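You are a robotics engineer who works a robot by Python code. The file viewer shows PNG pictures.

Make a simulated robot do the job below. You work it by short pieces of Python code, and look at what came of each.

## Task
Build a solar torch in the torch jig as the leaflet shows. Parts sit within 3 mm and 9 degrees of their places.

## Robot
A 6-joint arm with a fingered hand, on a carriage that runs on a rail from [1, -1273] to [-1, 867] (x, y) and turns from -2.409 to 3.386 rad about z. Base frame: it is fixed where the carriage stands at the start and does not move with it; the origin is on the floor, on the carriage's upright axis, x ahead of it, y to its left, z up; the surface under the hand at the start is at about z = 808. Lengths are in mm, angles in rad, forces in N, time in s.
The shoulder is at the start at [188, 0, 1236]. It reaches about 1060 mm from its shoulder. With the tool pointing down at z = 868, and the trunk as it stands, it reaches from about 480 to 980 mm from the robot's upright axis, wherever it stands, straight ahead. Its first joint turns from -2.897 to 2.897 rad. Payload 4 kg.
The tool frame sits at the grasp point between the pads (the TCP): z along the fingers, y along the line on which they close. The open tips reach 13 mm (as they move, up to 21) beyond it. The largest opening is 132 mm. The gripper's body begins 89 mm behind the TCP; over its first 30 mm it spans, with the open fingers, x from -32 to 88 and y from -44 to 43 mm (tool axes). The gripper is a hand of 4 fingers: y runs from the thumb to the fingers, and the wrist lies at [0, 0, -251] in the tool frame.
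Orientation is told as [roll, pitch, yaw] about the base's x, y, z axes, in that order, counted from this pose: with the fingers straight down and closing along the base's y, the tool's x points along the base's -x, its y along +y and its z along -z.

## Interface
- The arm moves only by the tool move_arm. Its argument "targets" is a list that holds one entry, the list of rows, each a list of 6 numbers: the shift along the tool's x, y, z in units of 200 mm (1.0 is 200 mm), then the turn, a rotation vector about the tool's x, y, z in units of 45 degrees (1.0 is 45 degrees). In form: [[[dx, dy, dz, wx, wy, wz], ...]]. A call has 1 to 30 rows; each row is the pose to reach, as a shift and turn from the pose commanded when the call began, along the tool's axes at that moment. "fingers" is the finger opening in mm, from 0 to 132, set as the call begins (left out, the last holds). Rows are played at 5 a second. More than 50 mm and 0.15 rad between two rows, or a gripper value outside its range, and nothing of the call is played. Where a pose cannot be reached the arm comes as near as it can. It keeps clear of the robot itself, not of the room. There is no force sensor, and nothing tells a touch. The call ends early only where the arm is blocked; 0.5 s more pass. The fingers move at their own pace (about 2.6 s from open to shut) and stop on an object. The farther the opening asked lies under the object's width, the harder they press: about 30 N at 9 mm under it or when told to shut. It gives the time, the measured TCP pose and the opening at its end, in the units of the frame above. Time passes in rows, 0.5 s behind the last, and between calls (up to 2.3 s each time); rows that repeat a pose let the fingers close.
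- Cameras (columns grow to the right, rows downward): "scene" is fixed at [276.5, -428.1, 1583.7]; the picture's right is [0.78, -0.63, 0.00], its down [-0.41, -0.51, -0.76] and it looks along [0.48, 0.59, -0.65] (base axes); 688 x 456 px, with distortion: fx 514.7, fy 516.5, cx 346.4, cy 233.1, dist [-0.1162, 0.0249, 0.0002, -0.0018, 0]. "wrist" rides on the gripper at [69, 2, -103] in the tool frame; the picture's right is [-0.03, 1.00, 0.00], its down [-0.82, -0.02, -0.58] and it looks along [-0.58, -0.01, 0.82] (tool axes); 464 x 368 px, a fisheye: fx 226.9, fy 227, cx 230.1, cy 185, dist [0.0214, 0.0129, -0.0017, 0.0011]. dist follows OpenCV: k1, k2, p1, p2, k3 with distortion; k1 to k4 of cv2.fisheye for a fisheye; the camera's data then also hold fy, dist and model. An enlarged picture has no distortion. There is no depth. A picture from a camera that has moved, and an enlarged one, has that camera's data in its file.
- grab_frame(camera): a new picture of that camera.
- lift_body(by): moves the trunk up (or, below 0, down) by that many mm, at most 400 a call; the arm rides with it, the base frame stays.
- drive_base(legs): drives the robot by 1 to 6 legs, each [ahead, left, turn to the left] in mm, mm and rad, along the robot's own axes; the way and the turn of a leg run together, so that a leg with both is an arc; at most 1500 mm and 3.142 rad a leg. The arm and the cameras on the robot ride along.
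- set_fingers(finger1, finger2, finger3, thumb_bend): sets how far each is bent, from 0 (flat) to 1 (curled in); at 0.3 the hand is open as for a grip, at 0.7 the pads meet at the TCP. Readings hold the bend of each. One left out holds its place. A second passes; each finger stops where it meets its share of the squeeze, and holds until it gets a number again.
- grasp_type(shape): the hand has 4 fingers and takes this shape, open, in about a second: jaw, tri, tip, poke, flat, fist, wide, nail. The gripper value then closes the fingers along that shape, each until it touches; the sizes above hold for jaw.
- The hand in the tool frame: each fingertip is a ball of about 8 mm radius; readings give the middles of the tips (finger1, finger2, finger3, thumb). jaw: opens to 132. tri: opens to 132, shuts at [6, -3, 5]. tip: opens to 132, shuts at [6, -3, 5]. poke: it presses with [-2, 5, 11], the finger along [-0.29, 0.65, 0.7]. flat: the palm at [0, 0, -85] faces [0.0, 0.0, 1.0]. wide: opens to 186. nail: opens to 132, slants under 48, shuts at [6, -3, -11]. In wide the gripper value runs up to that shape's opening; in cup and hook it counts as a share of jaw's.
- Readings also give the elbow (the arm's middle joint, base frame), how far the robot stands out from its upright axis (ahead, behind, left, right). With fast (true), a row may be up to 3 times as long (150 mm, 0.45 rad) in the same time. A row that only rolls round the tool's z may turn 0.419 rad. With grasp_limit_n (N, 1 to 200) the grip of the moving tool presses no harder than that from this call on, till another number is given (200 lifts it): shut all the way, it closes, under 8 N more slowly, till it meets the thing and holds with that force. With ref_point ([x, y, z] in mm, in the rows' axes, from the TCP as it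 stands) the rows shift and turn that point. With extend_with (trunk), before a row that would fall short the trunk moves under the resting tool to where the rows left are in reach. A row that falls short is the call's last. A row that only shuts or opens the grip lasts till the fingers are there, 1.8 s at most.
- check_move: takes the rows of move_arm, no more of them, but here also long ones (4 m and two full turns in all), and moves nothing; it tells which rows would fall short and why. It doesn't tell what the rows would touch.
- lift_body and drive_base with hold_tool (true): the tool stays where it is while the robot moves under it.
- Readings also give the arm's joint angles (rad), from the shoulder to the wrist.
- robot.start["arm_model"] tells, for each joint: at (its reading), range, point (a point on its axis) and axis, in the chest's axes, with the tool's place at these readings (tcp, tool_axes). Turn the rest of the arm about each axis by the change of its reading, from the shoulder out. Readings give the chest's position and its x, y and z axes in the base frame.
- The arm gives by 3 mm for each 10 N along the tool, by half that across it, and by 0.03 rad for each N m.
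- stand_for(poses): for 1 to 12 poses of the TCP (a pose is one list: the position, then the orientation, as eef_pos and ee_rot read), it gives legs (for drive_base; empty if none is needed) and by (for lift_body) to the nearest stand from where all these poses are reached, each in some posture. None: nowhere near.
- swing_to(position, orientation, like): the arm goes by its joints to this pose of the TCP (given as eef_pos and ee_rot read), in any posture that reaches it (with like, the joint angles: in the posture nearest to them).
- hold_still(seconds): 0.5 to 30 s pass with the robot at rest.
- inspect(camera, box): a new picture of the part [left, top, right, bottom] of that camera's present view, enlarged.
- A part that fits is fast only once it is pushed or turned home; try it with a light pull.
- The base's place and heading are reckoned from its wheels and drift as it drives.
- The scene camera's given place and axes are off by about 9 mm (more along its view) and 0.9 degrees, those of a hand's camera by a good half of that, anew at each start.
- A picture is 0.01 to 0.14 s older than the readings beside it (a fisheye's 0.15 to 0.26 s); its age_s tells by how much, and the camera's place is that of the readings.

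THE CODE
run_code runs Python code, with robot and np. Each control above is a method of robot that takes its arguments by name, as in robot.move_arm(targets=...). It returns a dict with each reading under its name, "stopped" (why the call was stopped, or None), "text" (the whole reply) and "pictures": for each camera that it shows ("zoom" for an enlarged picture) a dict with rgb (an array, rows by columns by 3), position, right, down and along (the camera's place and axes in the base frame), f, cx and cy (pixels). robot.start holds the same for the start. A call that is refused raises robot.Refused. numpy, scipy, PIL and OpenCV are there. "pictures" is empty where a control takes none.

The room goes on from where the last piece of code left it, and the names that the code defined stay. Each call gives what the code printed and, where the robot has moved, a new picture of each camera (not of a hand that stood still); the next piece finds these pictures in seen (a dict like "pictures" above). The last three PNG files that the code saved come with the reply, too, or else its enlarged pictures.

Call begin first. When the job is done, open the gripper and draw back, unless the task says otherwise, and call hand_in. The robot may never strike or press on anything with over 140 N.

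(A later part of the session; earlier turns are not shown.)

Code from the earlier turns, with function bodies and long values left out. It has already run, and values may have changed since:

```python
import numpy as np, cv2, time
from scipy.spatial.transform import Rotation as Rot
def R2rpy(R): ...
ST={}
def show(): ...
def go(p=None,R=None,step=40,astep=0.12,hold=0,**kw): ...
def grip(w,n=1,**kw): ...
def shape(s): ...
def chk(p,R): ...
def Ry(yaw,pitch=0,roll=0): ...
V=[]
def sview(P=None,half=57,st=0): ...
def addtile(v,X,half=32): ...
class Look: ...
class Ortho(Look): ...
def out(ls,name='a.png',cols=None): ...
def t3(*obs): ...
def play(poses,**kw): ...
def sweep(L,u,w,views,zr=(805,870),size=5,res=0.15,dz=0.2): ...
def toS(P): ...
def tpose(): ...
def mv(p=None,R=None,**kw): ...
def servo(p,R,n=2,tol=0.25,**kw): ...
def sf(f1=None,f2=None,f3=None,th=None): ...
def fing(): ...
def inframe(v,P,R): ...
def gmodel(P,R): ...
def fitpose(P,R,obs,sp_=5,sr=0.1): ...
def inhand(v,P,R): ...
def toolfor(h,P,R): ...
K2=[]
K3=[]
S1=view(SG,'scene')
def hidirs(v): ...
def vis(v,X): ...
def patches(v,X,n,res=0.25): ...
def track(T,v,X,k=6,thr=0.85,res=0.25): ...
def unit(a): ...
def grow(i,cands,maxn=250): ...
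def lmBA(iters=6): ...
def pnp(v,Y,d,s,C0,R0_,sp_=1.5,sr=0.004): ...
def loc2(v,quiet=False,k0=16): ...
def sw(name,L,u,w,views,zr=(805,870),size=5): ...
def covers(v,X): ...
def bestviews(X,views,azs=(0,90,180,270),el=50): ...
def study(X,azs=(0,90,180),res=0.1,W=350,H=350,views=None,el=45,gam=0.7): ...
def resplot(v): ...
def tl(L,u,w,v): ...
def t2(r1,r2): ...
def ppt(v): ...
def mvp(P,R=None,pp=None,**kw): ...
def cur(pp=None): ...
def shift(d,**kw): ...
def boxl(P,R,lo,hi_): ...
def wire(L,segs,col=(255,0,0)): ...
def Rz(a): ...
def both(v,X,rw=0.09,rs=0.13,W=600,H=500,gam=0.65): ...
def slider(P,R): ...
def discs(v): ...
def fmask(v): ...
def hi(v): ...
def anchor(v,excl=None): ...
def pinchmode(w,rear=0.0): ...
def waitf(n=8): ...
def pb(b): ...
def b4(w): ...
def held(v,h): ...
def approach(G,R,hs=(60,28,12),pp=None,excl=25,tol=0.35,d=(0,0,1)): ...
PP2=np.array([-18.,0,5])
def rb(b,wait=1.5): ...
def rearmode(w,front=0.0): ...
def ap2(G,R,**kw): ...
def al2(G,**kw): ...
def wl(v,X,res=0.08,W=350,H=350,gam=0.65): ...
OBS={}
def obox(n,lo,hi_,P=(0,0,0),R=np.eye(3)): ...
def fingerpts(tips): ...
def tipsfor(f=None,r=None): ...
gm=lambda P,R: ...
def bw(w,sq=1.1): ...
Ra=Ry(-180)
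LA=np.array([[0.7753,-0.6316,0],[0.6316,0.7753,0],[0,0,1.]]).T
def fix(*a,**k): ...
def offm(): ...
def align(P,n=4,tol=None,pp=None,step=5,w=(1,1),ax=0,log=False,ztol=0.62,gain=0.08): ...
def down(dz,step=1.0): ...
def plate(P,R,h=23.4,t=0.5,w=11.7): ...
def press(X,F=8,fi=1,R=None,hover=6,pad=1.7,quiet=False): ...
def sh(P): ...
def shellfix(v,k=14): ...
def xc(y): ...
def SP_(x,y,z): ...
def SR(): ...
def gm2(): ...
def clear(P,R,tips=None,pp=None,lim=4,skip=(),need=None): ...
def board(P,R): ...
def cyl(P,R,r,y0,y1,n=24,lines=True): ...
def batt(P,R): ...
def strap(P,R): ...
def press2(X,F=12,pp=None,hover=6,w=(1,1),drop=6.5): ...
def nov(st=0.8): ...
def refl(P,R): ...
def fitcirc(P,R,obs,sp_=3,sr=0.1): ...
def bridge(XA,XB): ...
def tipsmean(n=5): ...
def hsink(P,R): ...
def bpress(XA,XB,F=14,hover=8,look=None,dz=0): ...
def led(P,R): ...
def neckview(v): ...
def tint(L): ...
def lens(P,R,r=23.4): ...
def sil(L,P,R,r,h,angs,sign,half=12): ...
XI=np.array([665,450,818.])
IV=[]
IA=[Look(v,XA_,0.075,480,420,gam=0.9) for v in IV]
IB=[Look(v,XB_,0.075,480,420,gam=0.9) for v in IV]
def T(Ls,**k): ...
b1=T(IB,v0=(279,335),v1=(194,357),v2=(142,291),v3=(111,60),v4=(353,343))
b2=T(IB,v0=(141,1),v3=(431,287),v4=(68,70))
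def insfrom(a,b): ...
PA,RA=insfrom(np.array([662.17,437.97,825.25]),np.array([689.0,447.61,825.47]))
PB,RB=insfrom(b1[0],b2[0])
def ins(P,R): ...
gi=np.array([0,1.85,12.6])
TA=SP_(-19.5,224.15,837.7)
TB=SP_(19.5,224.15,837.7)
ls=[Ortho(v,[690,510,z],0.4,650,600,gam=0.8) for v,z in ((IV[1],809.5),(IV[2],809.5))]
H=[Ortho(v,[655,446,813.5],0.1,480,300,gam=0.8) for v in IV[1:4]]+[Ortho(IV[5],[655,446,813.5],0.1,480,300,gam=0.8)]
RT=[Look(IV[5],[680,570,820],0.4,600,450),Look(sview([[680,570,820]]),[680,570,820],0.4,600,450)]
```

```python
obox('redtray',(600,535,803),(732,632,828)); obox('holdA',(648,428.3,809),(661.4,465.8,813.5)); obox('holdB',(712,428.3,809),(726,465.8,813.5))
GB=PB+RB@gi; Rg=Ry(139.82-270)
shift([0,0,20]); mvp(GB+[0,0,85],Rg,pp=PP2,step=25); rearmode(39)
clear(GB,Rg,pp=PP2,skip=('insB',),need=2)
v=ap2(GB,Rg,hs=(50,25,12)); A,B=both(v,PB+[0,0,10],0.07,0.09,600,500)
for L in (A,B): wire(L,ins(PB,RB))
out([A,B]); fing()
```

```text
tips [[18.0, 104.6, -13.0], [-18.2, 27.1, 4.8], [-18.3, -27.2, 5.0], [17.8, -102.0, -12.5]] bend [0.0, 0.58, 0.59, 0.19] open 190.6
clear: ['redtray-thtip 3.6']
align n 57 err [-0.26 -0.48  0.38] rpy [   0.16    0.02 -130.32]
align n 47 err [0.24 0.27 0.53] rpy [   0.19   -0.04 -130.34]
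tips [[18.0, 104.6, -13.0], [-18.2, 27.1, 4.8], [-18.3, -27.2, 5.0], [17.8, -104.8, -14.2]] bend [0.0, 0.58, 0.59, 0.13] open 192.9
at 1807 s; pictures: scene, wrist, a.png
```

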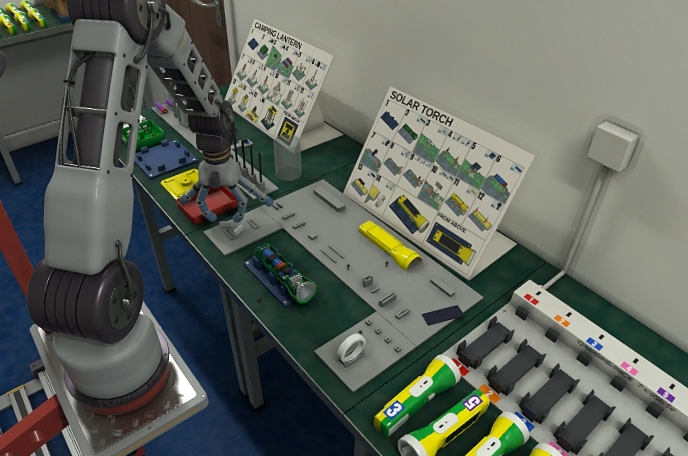

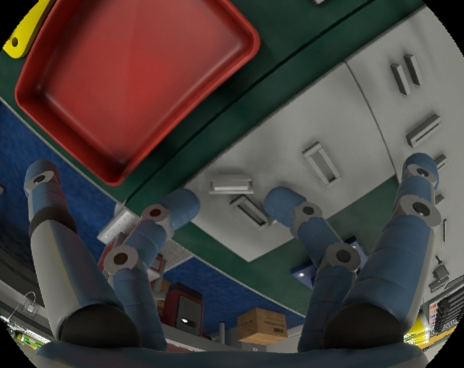

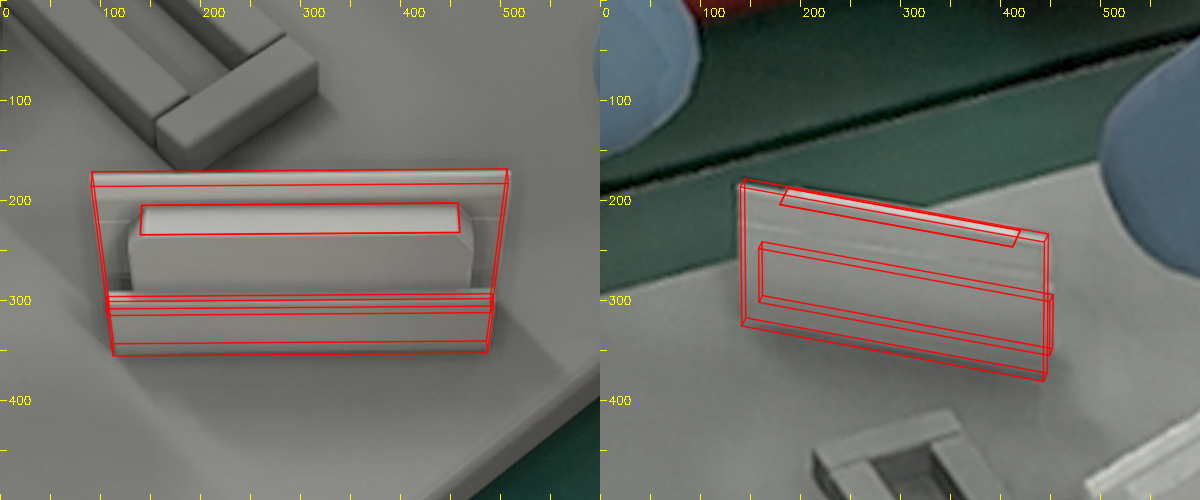

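```python
v=al2(GB,w=(0.25,1),ax=139.82,step=3); print('in part frame',RB.T@(cur(PP2)-GB)); ls=[]
for b in (0.602,0.616,0.629):
    rb(b); v=nov(0); ls.append(wire(wl(v,GB,0.085,450,400),ins(PB,RB)))
out(ls); out([wire(Look(sview([GB]),GB,0.1,500,400),ins(PB,RB))],'b.png')
```

```text
align n 40 err [0.07 0.23 0.15] rpy [   0.19   -0.06 -130.35]
in part frame [ 0.09 -0.22  0.15]
tips [[18.0, 104.6, -13.0], [-17.8, 24.9, 5.4], [-18.4, -25.8, 5.0], [17.8, -104.8, -14.2]] bend [0.0, 0.6, 0.6, 0.14] open 192.9
tips [[18.0, 104.6, -13.0], [-17.7, 23.1, 4.7], [-18.1, -23.2, 4.9], [17.8, -104.8, -14.2]] bend [0.0, 0.61, 0.61, 0.15] open 192.9
tips [[18.0, 104.6, -13.0], [-17.9, 21.2, 5.3], [-17.8, -21.9, 4.9], [17.8, -104.8, -14.2]] bend [0.0, 0.62, 0.61, 0.15] open 192.9
at 1816 s; pictures: scene, wrist, a.png, b.png
```

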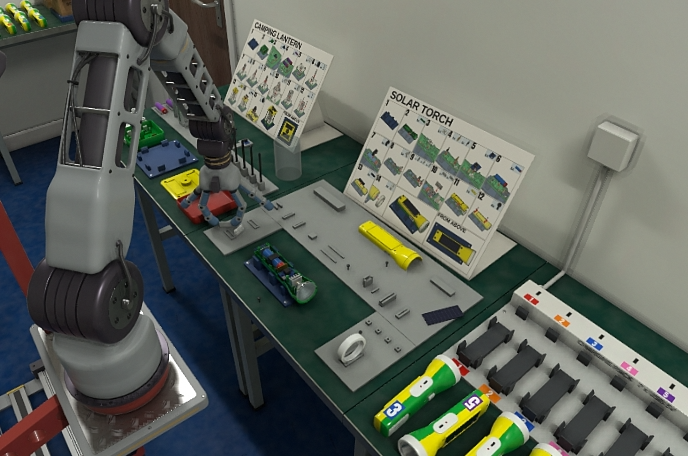

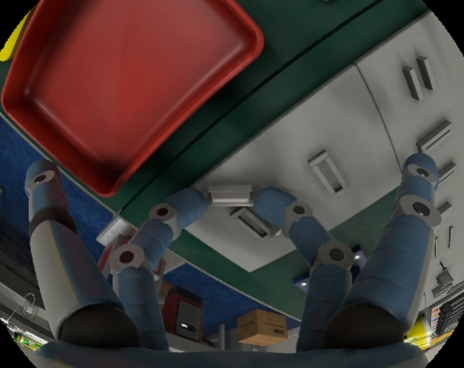

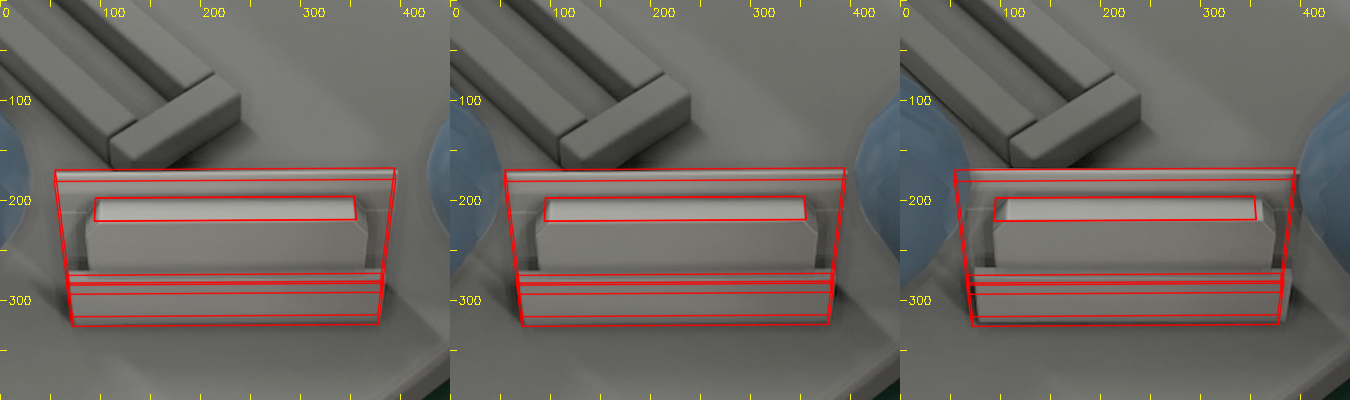

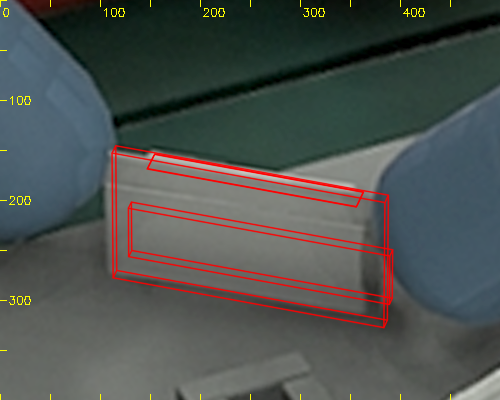

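```python
rb(0.639); v=fix(quiet=True); hi_=inhand(v,PB,RB); A0=wire(wl(v,GB,0.07,500,400),ins(PB,RB))
shift([0,0,7],step=2); v=fix(quiet=True); P,R=held(v,hi_); A,B=both(v,P+[0,0,9],0.07,0.085,500,400)
for L in (A,B): wire(L,ins(P,R))
out([A0,A,B])
```

```text
tips [[18.0, 104.6, -13.0], [-18.1, 20.8, 6.0], [-17.9, -20.5, 5.8], [17.8, -104.8, -14.2]] bend [0.0, 0.62, 0.62, 0.16] open 192.9
at 1822 s; pictures: scene, wrist, a.png
```

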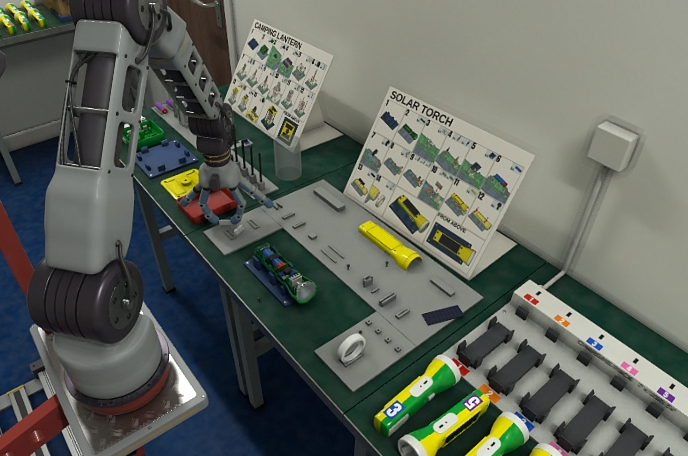

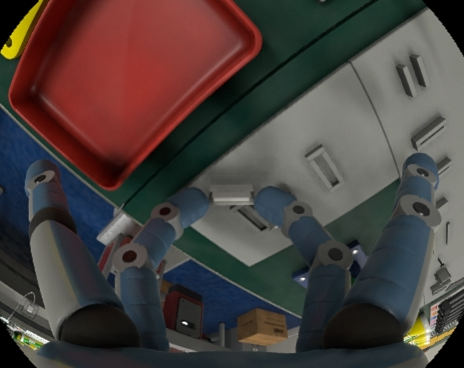

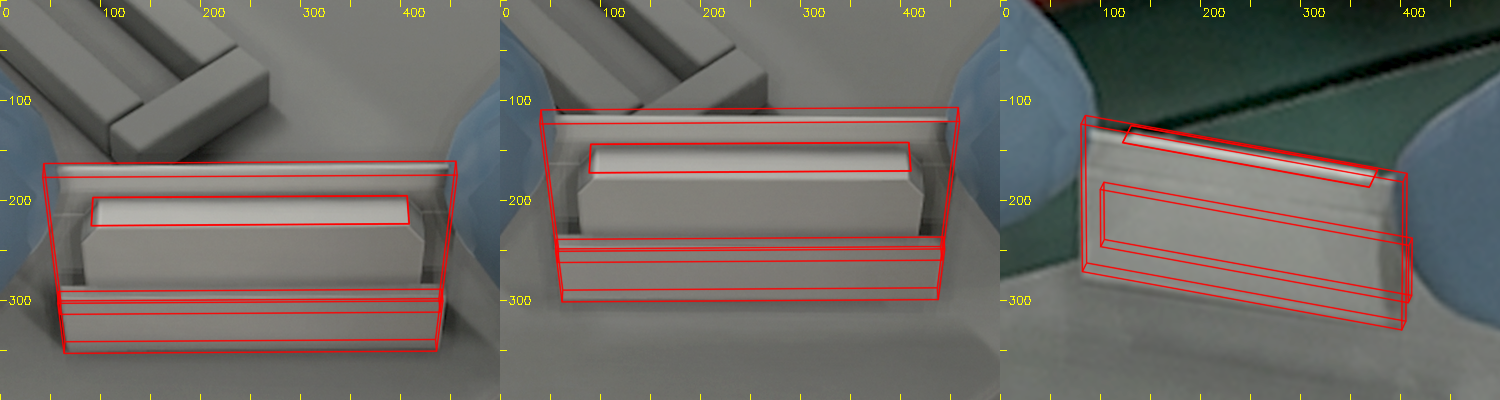

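```python
OBS.pop('insB'); hi_=inhand(v,P+[0,0,-0.7],R); ppi=hi_[0]
shift([0,0,70],step=15); mvp([700,380,895],Ry(-65),pp=ppi,step=15,astep=0.1)
TB=SP_(19.5,224.15,837.7); RTB=SR()@Rz(-90); _,Rt_=toolfor(hi_,TB,RTB); print(np.degrees(R2rpy(Rt_)))
mvp([700,300,895],Rt_,pp=ppi,step=15,astep=0.1); mvp(TB+[0,0,45],Rt_,pp=ppi,step=15); v=fix(); shellfix(v); TB=SP_(19.5,224.15,837.7); anchor(v,(TB,30))
clear(TB+[0,0,18],Rt_,pp=ppi,need=1)
v=align(TB+[0,0,18],pp=ppi,n=1,step=8); shellfix(v); P,R=held(v,hi_); A,B=both(v,P+[0,0,3],0.06,0.08,680,560)
for L in (A,B): wire(L,ins(P,R)); L.dots(gm2(),(0,255,255))
out([A,B]); show()
```

```text
[ 0.2  -0.08 -0.81]
loc 130/507 med 0.00040 sd 0.03 tool [673.21 227.66 901.21] [ 0.07 -0.1  -0.62] -cmd [-1.31  1.72 -1.65]
shell n 8 shift [ 0.61 -0.15] yaw -0.16 med 0.08
clear: ok
align n 108 err [-0.43 -0.98  0.91] rpy [ 0.07 -0.09 -0.63]
shell: too few 5
t 1832.9 pos [671.6, 223.9, 874.3] rot [0.002, -0.003, -0.01] open 192.9 cmd [674.18 222.35 875.86] [0.006, -0.003, -0.013] j [-0.065, 0.278, 0.0, 2.356, 0.002, 0.506, -1.499]
at 1833 s; pictures: scene, wrist, a.png
```

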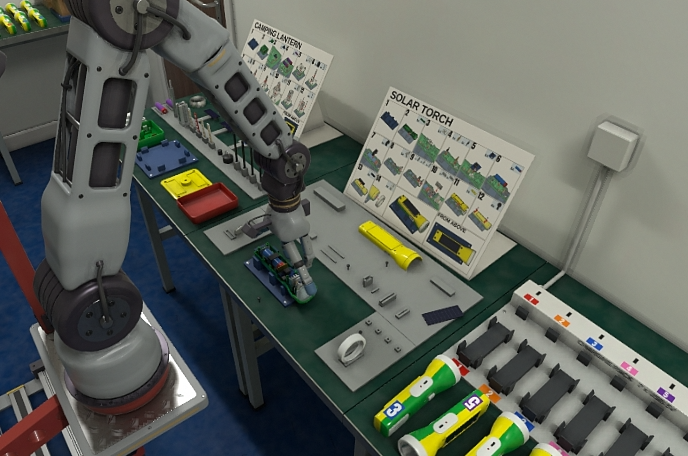

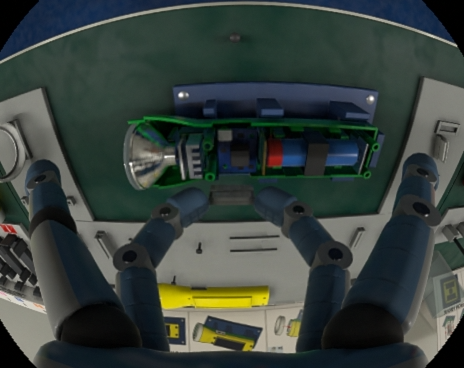

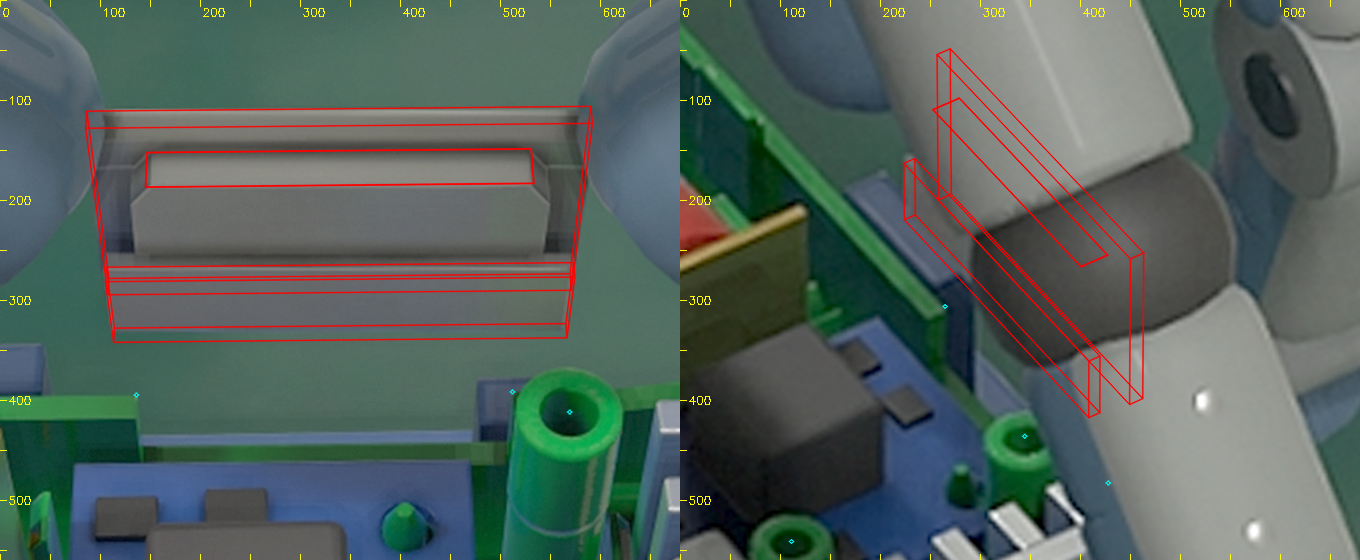

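```python
def tilt(P,R,deg,c):
    Q=R@Rot.from_euler('x',deg,degrees=True).as_matrix(); return P+R@c-Q@c,Q
P1,R1=tilt(P,R,1.9,np.array([0,1.85,13.3])); print(R.T@(P1-P)); hi_=inhand(v,P1,R1); ppi=hi_[0]
TB=SP_(19.5,224.15,837.7); RTB=SR()@Rz(-90); _,Rt_=toolfor(hi_,TB,RTB); print(np.degrees(R2rpy(Rt_)))
mvp(TB+[0,0,16],Rt_,pp=ppi,step=4); v=fix(quiet=True); anchor(v,(TB,30)); v=align(TB+[0,0,10],pp=ppi,n=3,step=3); shellfix(v); P,R=held(v,hi_)
print(np.degrees(Rot.from_matrix(R@RTB.T).as_rotvec()))
def notch(sg): return [[SP_(sg*x,y,z) for y,z in ((205,845.5),(211.94,845.5),(211.94,839.8),(236.37,839.8),(236.37,845.5),(243,845.5))] for x in (18.5,20.5)]
A,B=both(v,P+[0,0,3],0.06,0.08,680,560)
for L in (A,B): wire(L,ins(P,R)); wire(L,notch(1),(0,255,255))
out([A,B])
```

```text
[-0.    0.44 -0.05]
[ 0.19  1.82 -0.66]
align n 126 err [ 0.19  0.42 -0.29] rpy [ 0.54  2.1  -0.64]
shell: too few 3
[0.35 0.27 0.01]
at 1839 s; pictures: scene, wrist, a.png
```

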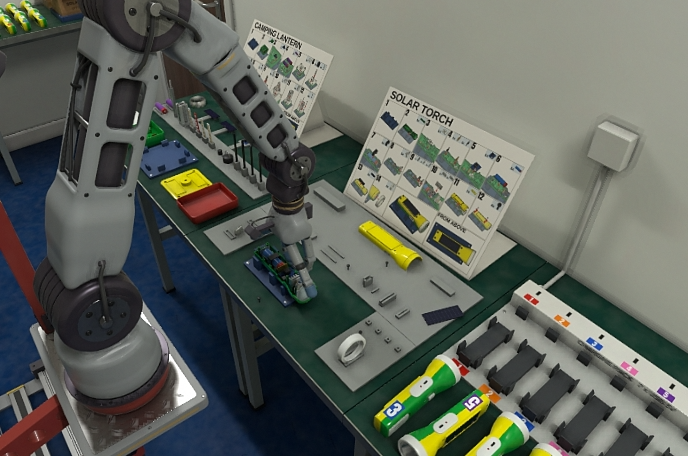

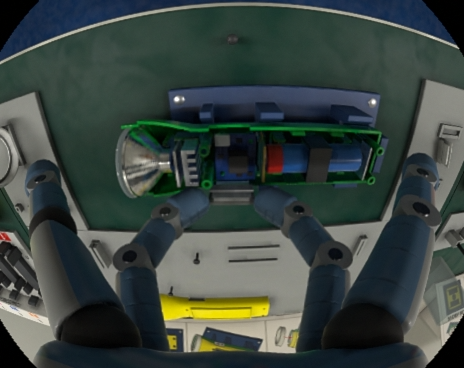

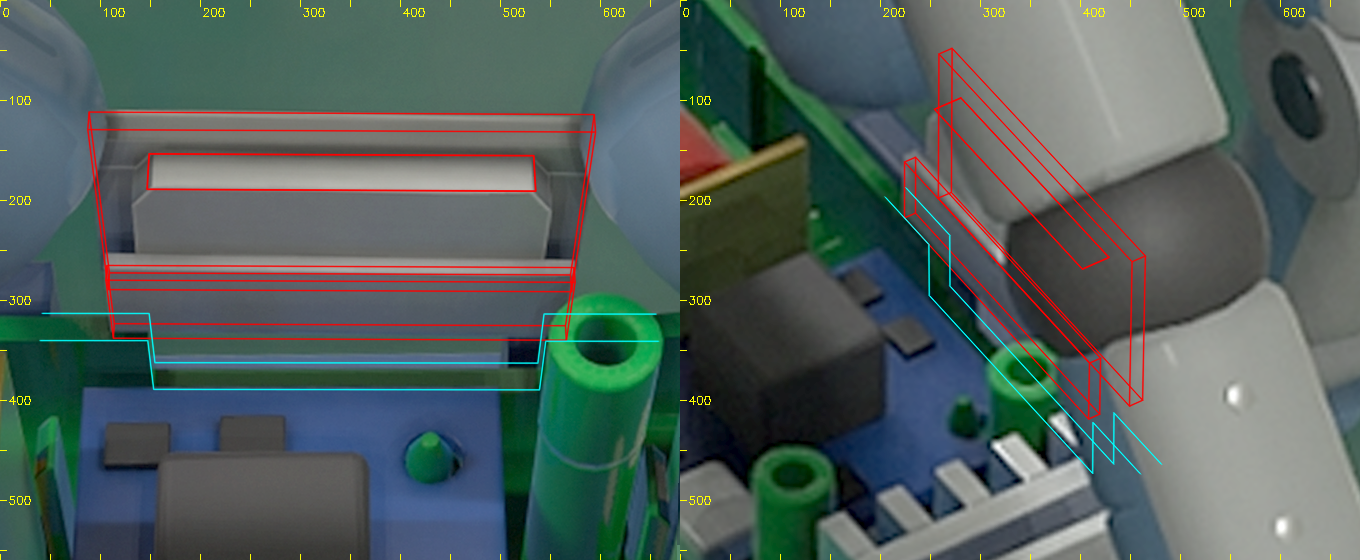

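```python
ls=[]
for d in (4,3):
    down(d); v=fix(quiet=True); P,R=held(v,hi_); print(P-TB); A,B=both(v,P+[0,0,5],0.065,0.08,620,450)
    for L in (A,B): wire(L,ins(P,R)); wire(L,notch(1),(0,255,255))
    ls+=[A,B]
out(ls,cols=2)
```

```text
[0.28 0.38 5.59]
[0.39 0.32 2.88]
at 1842 s; pictures: scene, wrist, a.png
```

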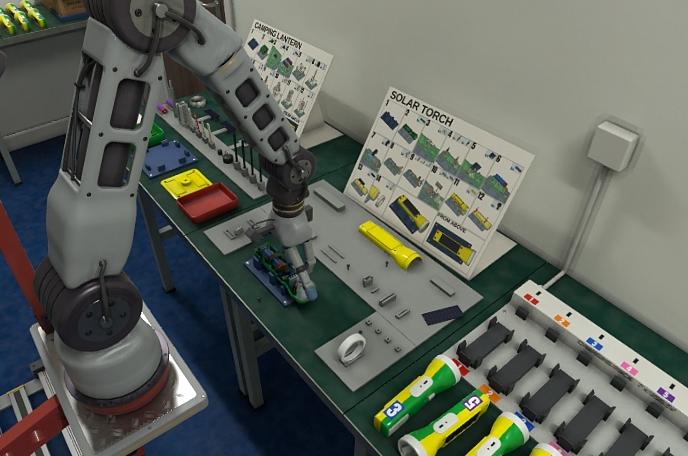

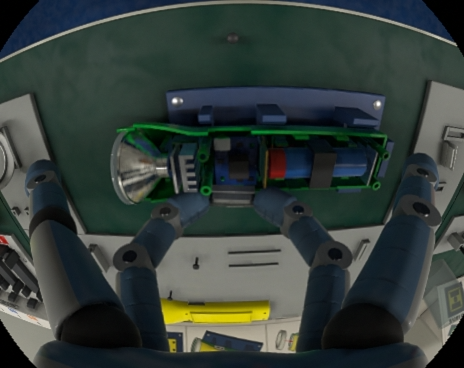

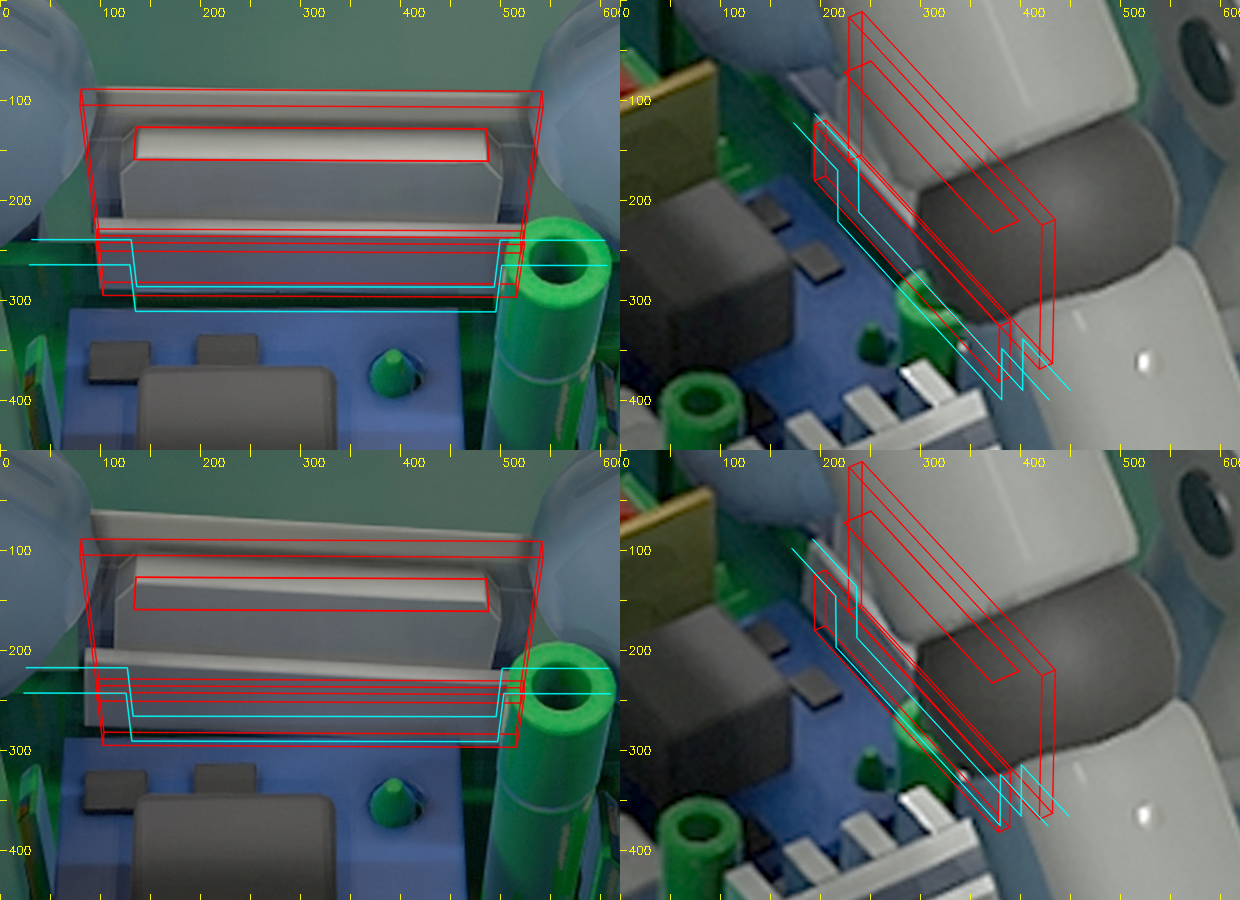

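```python
print(LA)
def lat(d):
    k=np.round(LA.T@np.array(d,float)); return go(tpose()[0]+LA@k-LA@offm(),step=0.7)
def insview(sg=1):
    v=fix(quiet=True); P,R=held(v,hi_); A=wl(v,P+[0,0,5],0.065,620,400); wire(A,ins(P,R)); wire(A,notch(sg),(0,255,255)); print(P-(TB if sg>0 else TA)); return v,A
lat([0,0,1]); lat([-0.15,-1.41,0]); v,A=insview(); lat([0,0,-1]); v,B=insview(); out([A,B])
```

```text
[[ 0.78  0.63  0.  ]
 [-0.63  0.78  0.  ]
 [ 0.    0.    1.  ]]
[ 0.55 -1.07  3.94]
[ 0.53 -1.06  2.96]
at 1846 s; pictures: scene, wrist, a.png
```

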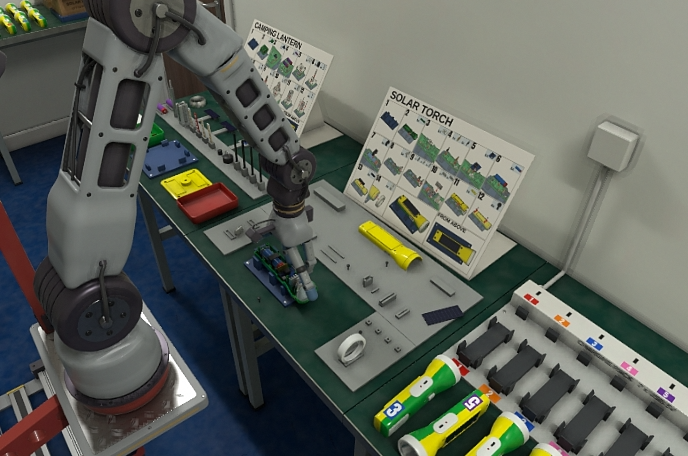

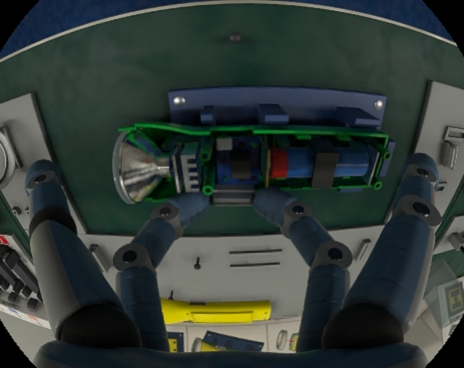

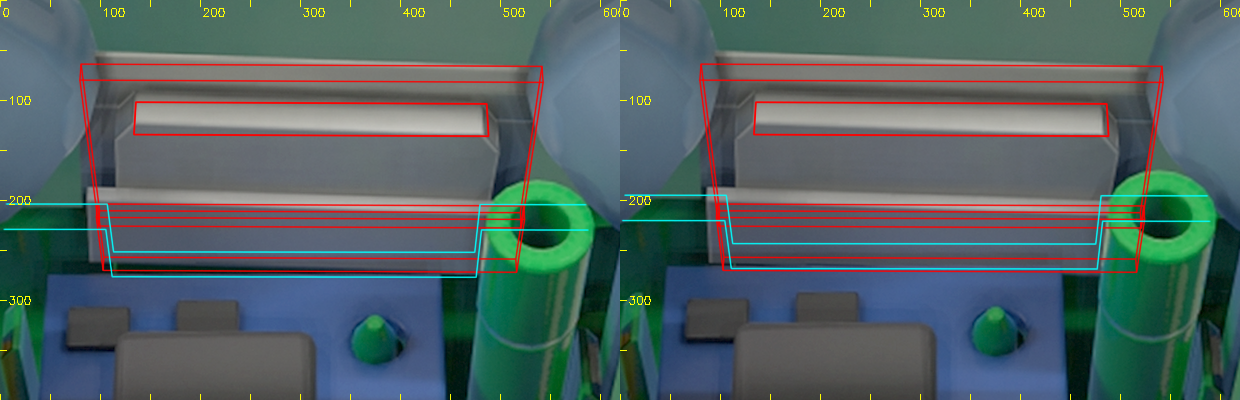

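```python
lat([0,0,-1]); v,A=insview(); rb(0.60); v=fix(quiet=True); B=wl(v,TB+[0,0,7],0.065,620,400); wire(B,ins(TB,RTB)); wire(B,notch(1),(0,255,255))
shift([0,0,30],step=6); v=fix(quiet=True); shellfix(v); TB=SP_(19.5,224.15,837.7); RTB=SR()@Rz(-90); C,D=both(v,TB+[0,0,7],0.065,0.09,620,400)
for L in (C,D): wire(L,ins(TB,RTB))
out([A,B,C,D],cols=2)
```

```text
[ 0.53 -1.04  1.98]
tips [[18.0, 104.6, -13.0], [-17.6, 25.9, 5.4], [-18.2, -23.8, 4.7], [17.8, -104.8, -14.2]] bend [0.0, 0.6, 0.6, 0.15] open 193.0
shell n 6 shift [ 0.57 -0.3 ] yaw -0.21 med 0.03
at 1853 s; pictures: scene, wrist, a.png
```

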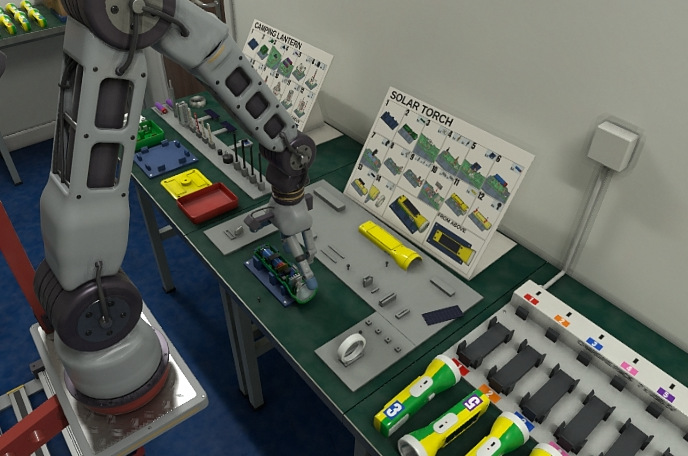

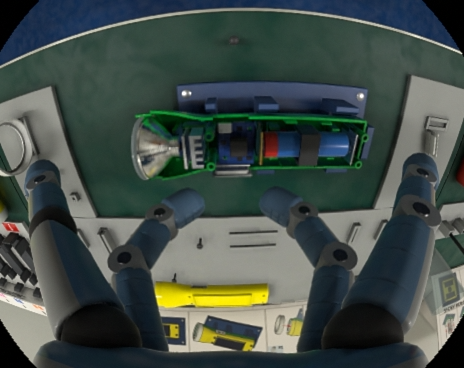

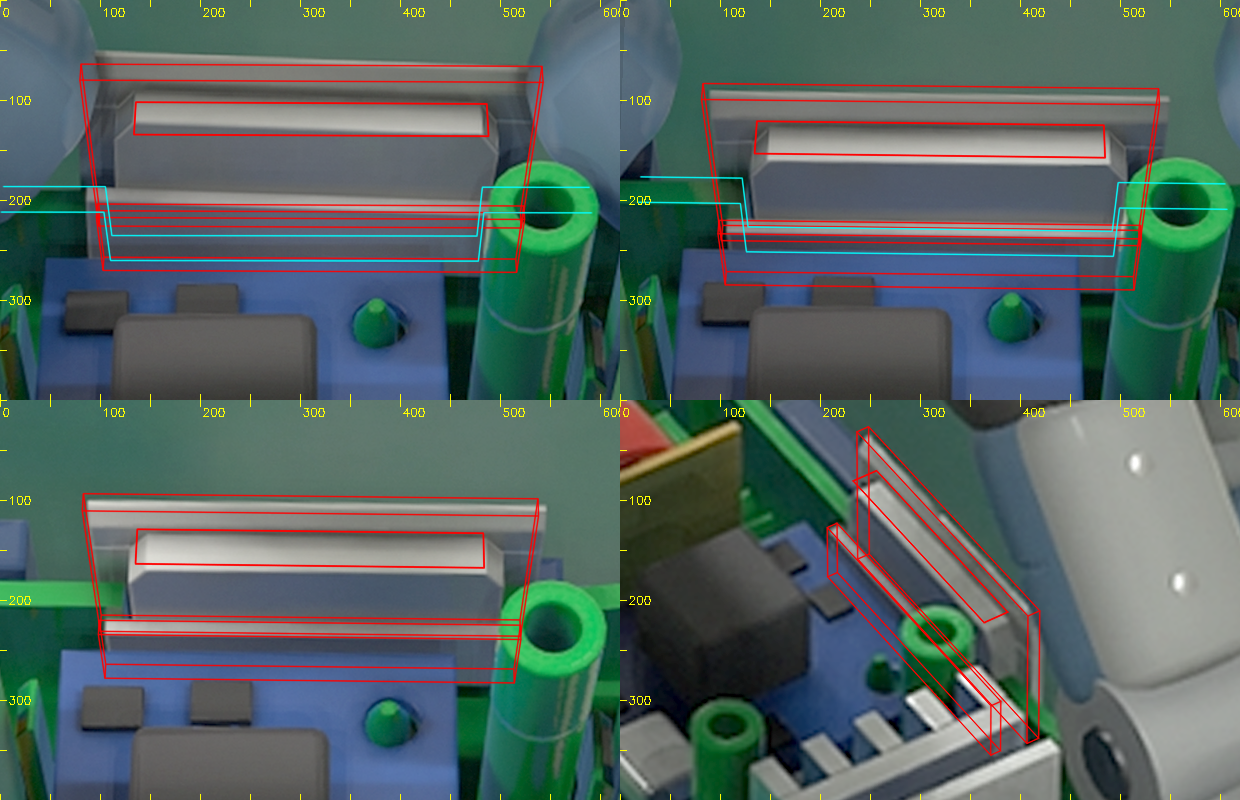

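```python
obox('insBin',(-14.2,-2.4,0),(14.2,2.5,15.9),TB-[0,0.25,0.7],RTB)
GA=PA+RA@gi; Rg=Ry(19.76-90)
shift([0,0,25],step=12); mvp([690,380,905],Rg,pp=PP2,step=25); mvp(GA+[0,0,70],Rg,pp=PP2,step=25); rb(0.585); waitf()
clear(GA,Rg,pp=PP2,skip=('insA',),need=0.3)
v=ap2(GA,Rg,hs=(50,25,12)); A,B=both(v,PA+[0,0,10],0.07,0.09,600,500)
for L in (A,B): wire(L,ins(PA,RA))
out([A,B]); fing()
```

```text
tips [[18.0, 104.6, -13.0], [-17.1, 27.7, 6.2], [-18.6, -27.9, 4.3], [17.8, -104.8, -14.2]] bend [0.0, 0.58, 0.58, 0.13] open 193.0
clear: ['trayL-f2tip 3.4', 'holdA-f3tip 1.3']
align n 47 err [-0.23  0.18 -0.01] rpy [ -0.01   0.05 -70.05]
align n 48 err [-0.04  0.14  0.39] rpy [  0.03   0.04 -70.04]
tips [[18.0, 104.6, -13.0], [-17.1, 27.7, 6.2], [-18.6, -27.9, 4.3], [17.8, -104.8, -14.2]] bend [0.0, 0.58, 0.58, 0.13] open 193.0
at 1867 s; pictures: scene, wrist, a.png
```

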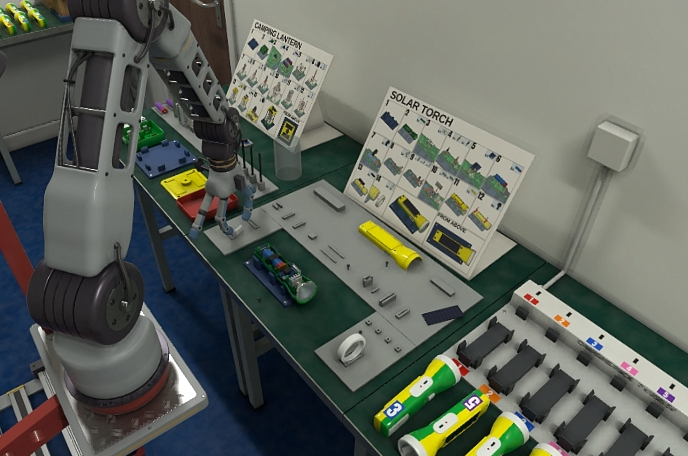

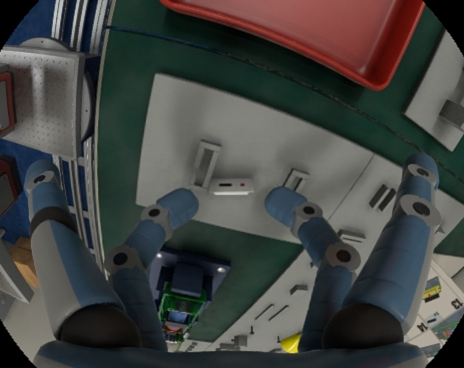

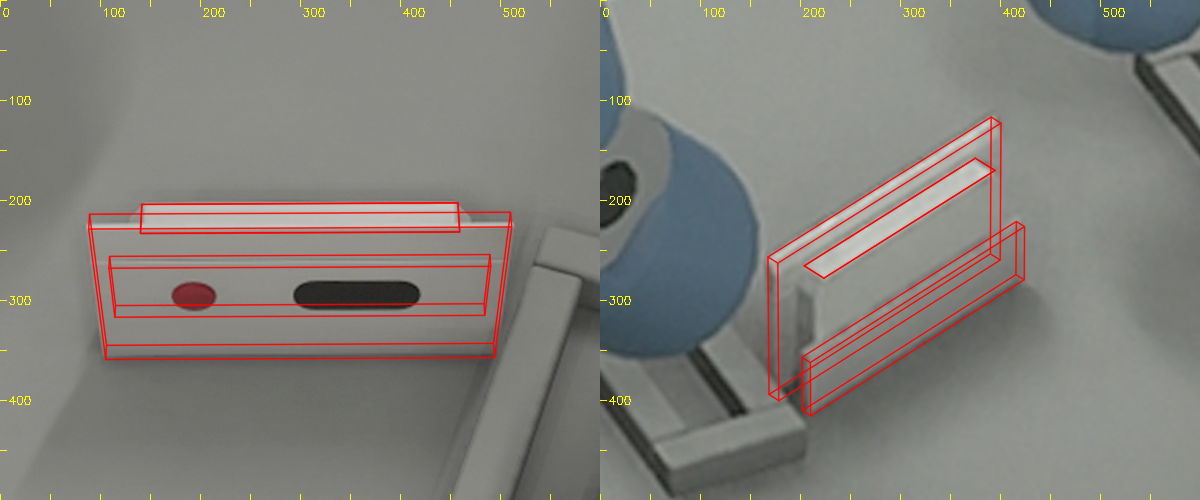

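```python
v=al2(GA+RA@[0.4,0,0],w=(0.25,1),ax=19.76,step=3); print('in part frame',RA.T@(cur(PP2)-GA)); ls=[]
for b in (0.602,0.616,0.629,0.639):
    rb(b)
v=fix(quiet=True); hi_=inhand(v,PA,RA); A0=wire(wl(v,GA,0.07,500,400),ins(PA,RA)); B0=wire(Look(sview([GA]),PA+[0,0,9],0.075,500,400),ins(PA,RA))
shift([0,0,7],step=2); v=fix(quiet=True); P,R=held(v,hi_); A,B=both(v,P+[0,0,9],0.07,0.075,500,400)
for L in (A,B): wire(L,ins(P,R))
out([A0,B0,A,B],cols=2)
```

```text
align n 38 err [ 0.01 -0.2   0.16] rpy [  0.09   0.03 -70.04]
in part frame [ 0.34 -0.19  0.16]
tips [[18.0, 104.6, -13.0], [-18.2, 25.0, 6.1], [-17.2, -24.7, 5.5], [17.8, -104.8, -14.2]] bend [0.0, 0.6, 0.6, 0.14] open 192.9
tips [[18.0, 104.6, -13.0], [-18.8, 22.5, 5.6], [-18.1, -23.0, 5.0], [17.8, -104.8, -14.2]] bend [0.0, 0.61, 0.61, 0.15] open 192.9
tips [[18.0, 104.6, -13.0], [-18.0, 22.9, 6.3], [-18.1, -20.9, 5.2], [17.8, -104.8, -14.2]] bend [0.0, 0.62, 0.62, 0.16] open 192.9
tips [[18.0, 104.6, -13.0], [-17.6, 21.1, 5.8], [-17.6, -21.2, 5.6], [17.8, -104.8, -14.2]] bend [0.0, 0.62, 0.62, 0.16] open 192.9
at 1883 s; pictures: scene, wrist, a.png
```

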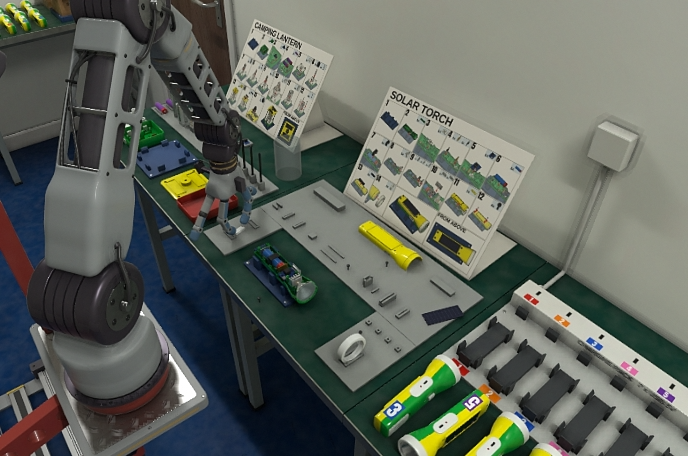

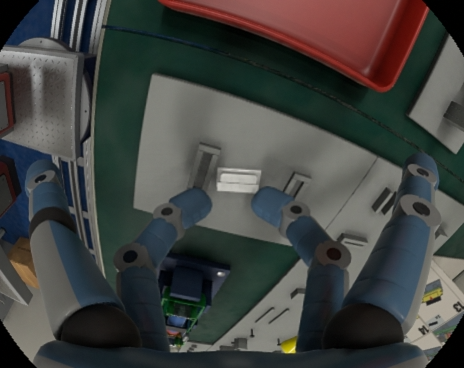

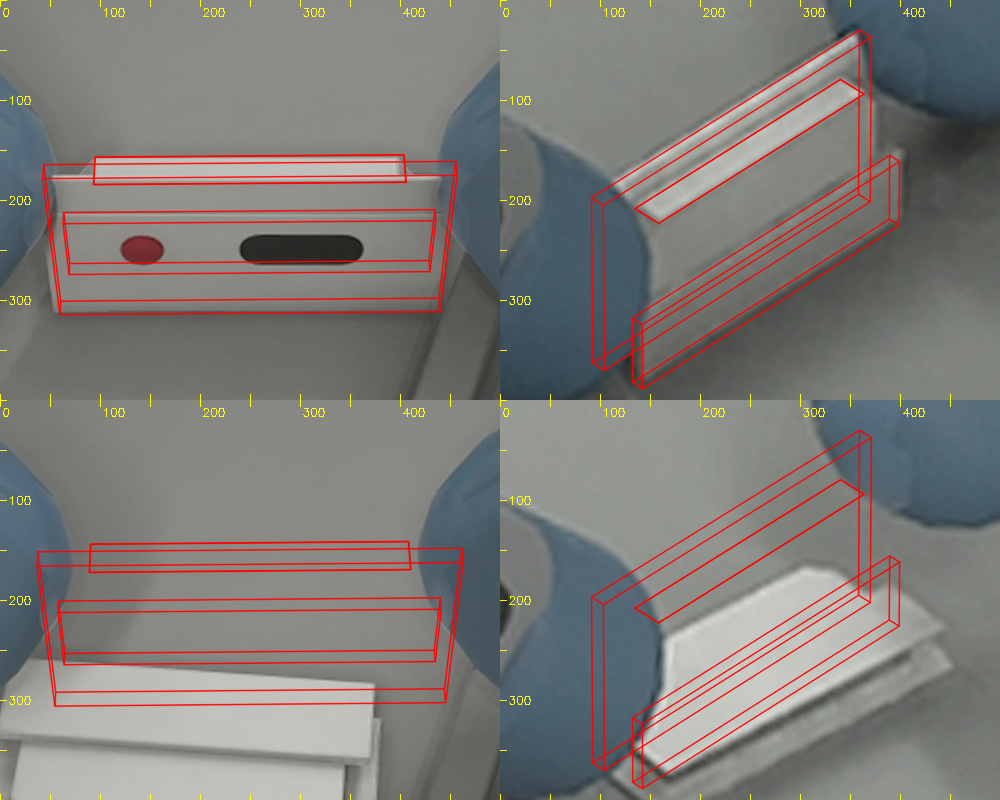

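```python
shift([0,0,35],step=10); rb(0.55); v=fix(); XL=np.array([677,452,812.]); addtile(v,XL,36); va=v
mv([650,450,895],Ra,step=20); v=fix(); addtile(v,XL,36); vb=v; s_=sview([XL])
IL=[Ortho(va,XL,0.08,500,500,gam=0.9),Ortho(vb,XL,0.08,500,500,gam=0.9),Look(s_,XL,0.08,500,500,gam=0.9)]; out(IL)
shape('nail'); waitf(); fing(); grip(38,8); waitf(); fing()
```

```text
tips [[18.0, 104.6, -13.0], [-17.8, 31.5, 5.5], [-17.3, -32.3, 5.4], [17.7, -103.5, -12.7]] bend [0.0, 0.55, 0.55, 0.02] open 192.2
loc 71/162 med 0.00041 sd 0.07 tool [670.21 459.59 868.38] [ -0.09  -0.   -70.07] -cmd [-1.3  -1.31 -2.  ]
loc 108/181 med 0.00040 sd 0.07 tool [649.69 450.35 894.97] [ -0.15   0.06 179.69] -cmd [-1.62 -0.96 -2.03]
tips [[18.5, 73.4, 5.1], [-17.9, 73.4, 4.7], [-18.2, -73.0, 4.3], [18.3, -74.1, 4.9]] bend [0.3, 0.3, 0.3, 0.3] open 131.2
tips [[17.6, 27.2, -10.1], [-17.9, 27.0, -11.1], [-18.1, -27.0, -10.3], [18.2, -27.0, -10.8]] bend [0.63, 0.63, 0.63, 0.47] open 38.2
at 1899 s; pictures: scene, wrist, a.png
```

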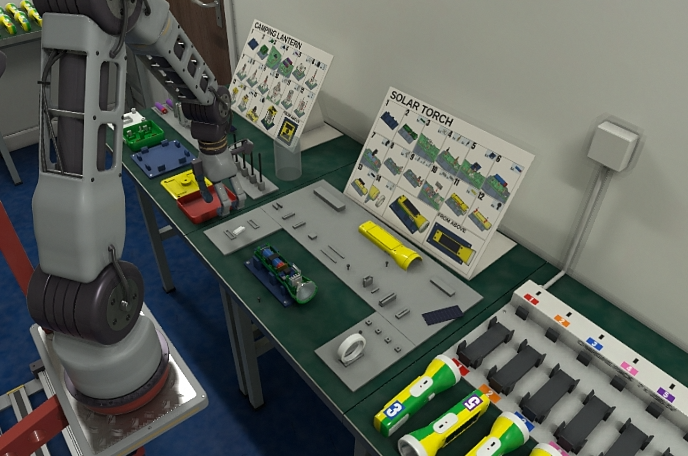

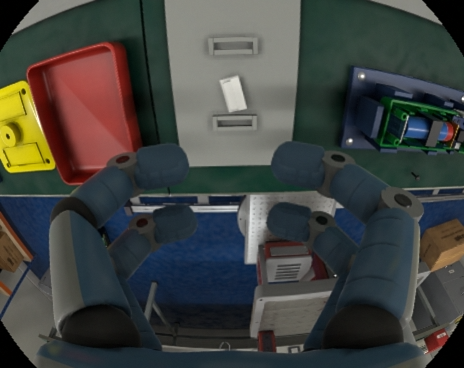

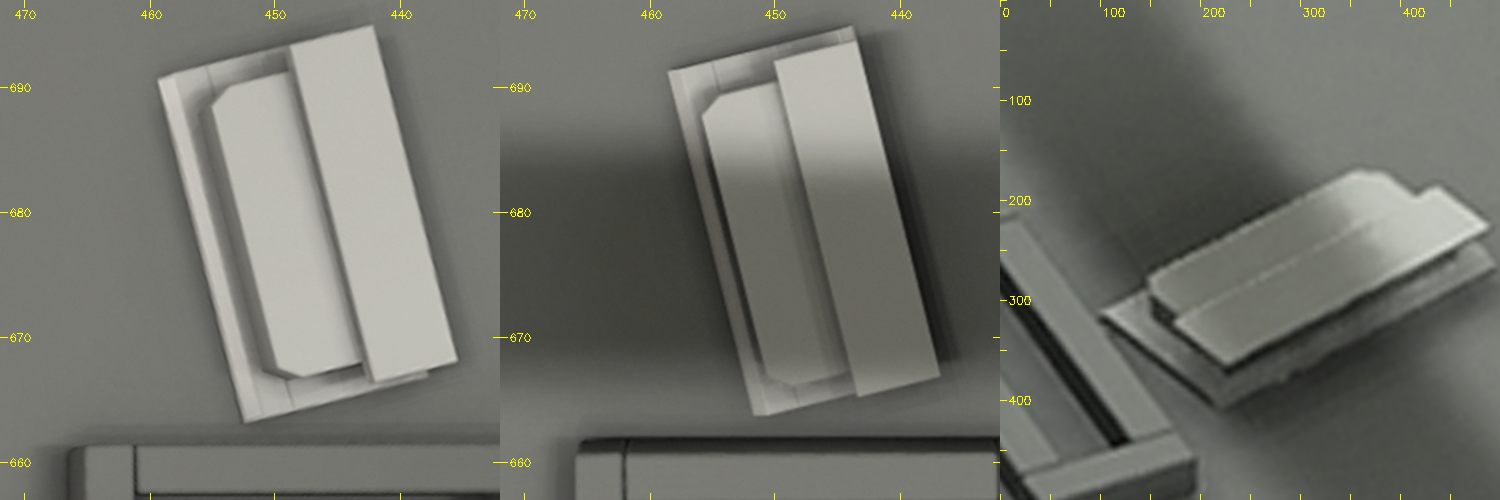

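```python
c=[t3((IL[0],*a),(IL[1],*b)) for a,b in (((158,78),(168,71)),((245,423),(254,416)),((291,45),(275,61)),((373,26),(357,41)),((457,360),(439,375)),((372,383),(358,396)))]
for q in c: print(q)
def ins(P,R): return boxl(P,R,(-14.2,1.25,0),(14.2,2.5,15.9))+boxl(P,R,(-10.9,-1.25,13.7),(10.9,1.25,13.7))[4:]+boxl(P,R,(-13.7,-2.3,0),(13.7,-1.25,6.8))
d=(c[3][0]-c[4][0]+c[0][0]-c[1][0])[:2]; yl=np.degrees(np.arctan2(d[1],d[0])); RL=Rz(yl)@Rot.from_euler('x',-90,degrees=True).as_matrix()
PLy=(c[3][0]+c[4][0])/2; PLy[2]=809.45+2.5; print(yl,PLy,RL[:,2])
for L in IL: wire(L.draw(),ins(PLy,RL))
out(IL); out(study([803,320,817],(180,90,270),res=0.12,W=350,H=350,views=K2+K3+V+[S1],gam=0.9),'b.png')
```

```text
(array([691.09, 458.64, 810.47]), array([0.06, 0.06]))
(array([663.25, 451.67, 810.54]), array([0.02, 0.02]))
(array([692.53, 449.98, 814.75]), array([0.05, 0.05]))
(array([694.07, 443.49, 814.65]), array([0.03, 0.03]))
(array([667.78, 437.03, 814.87]), array([0.01, 0.01]))
(array([666.01, 443.42, 814.37]), array([0.04, 0.04]))
13.936832301874784 [680.92 440.26 811.95] [-0.24  0.97  0.  ]
cams [(-5, -19, 179), (-135, -11, 169), (6, 99, 180), (-5, -146, 180)]
at 1899 s; pictures: a.png, b.png
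```

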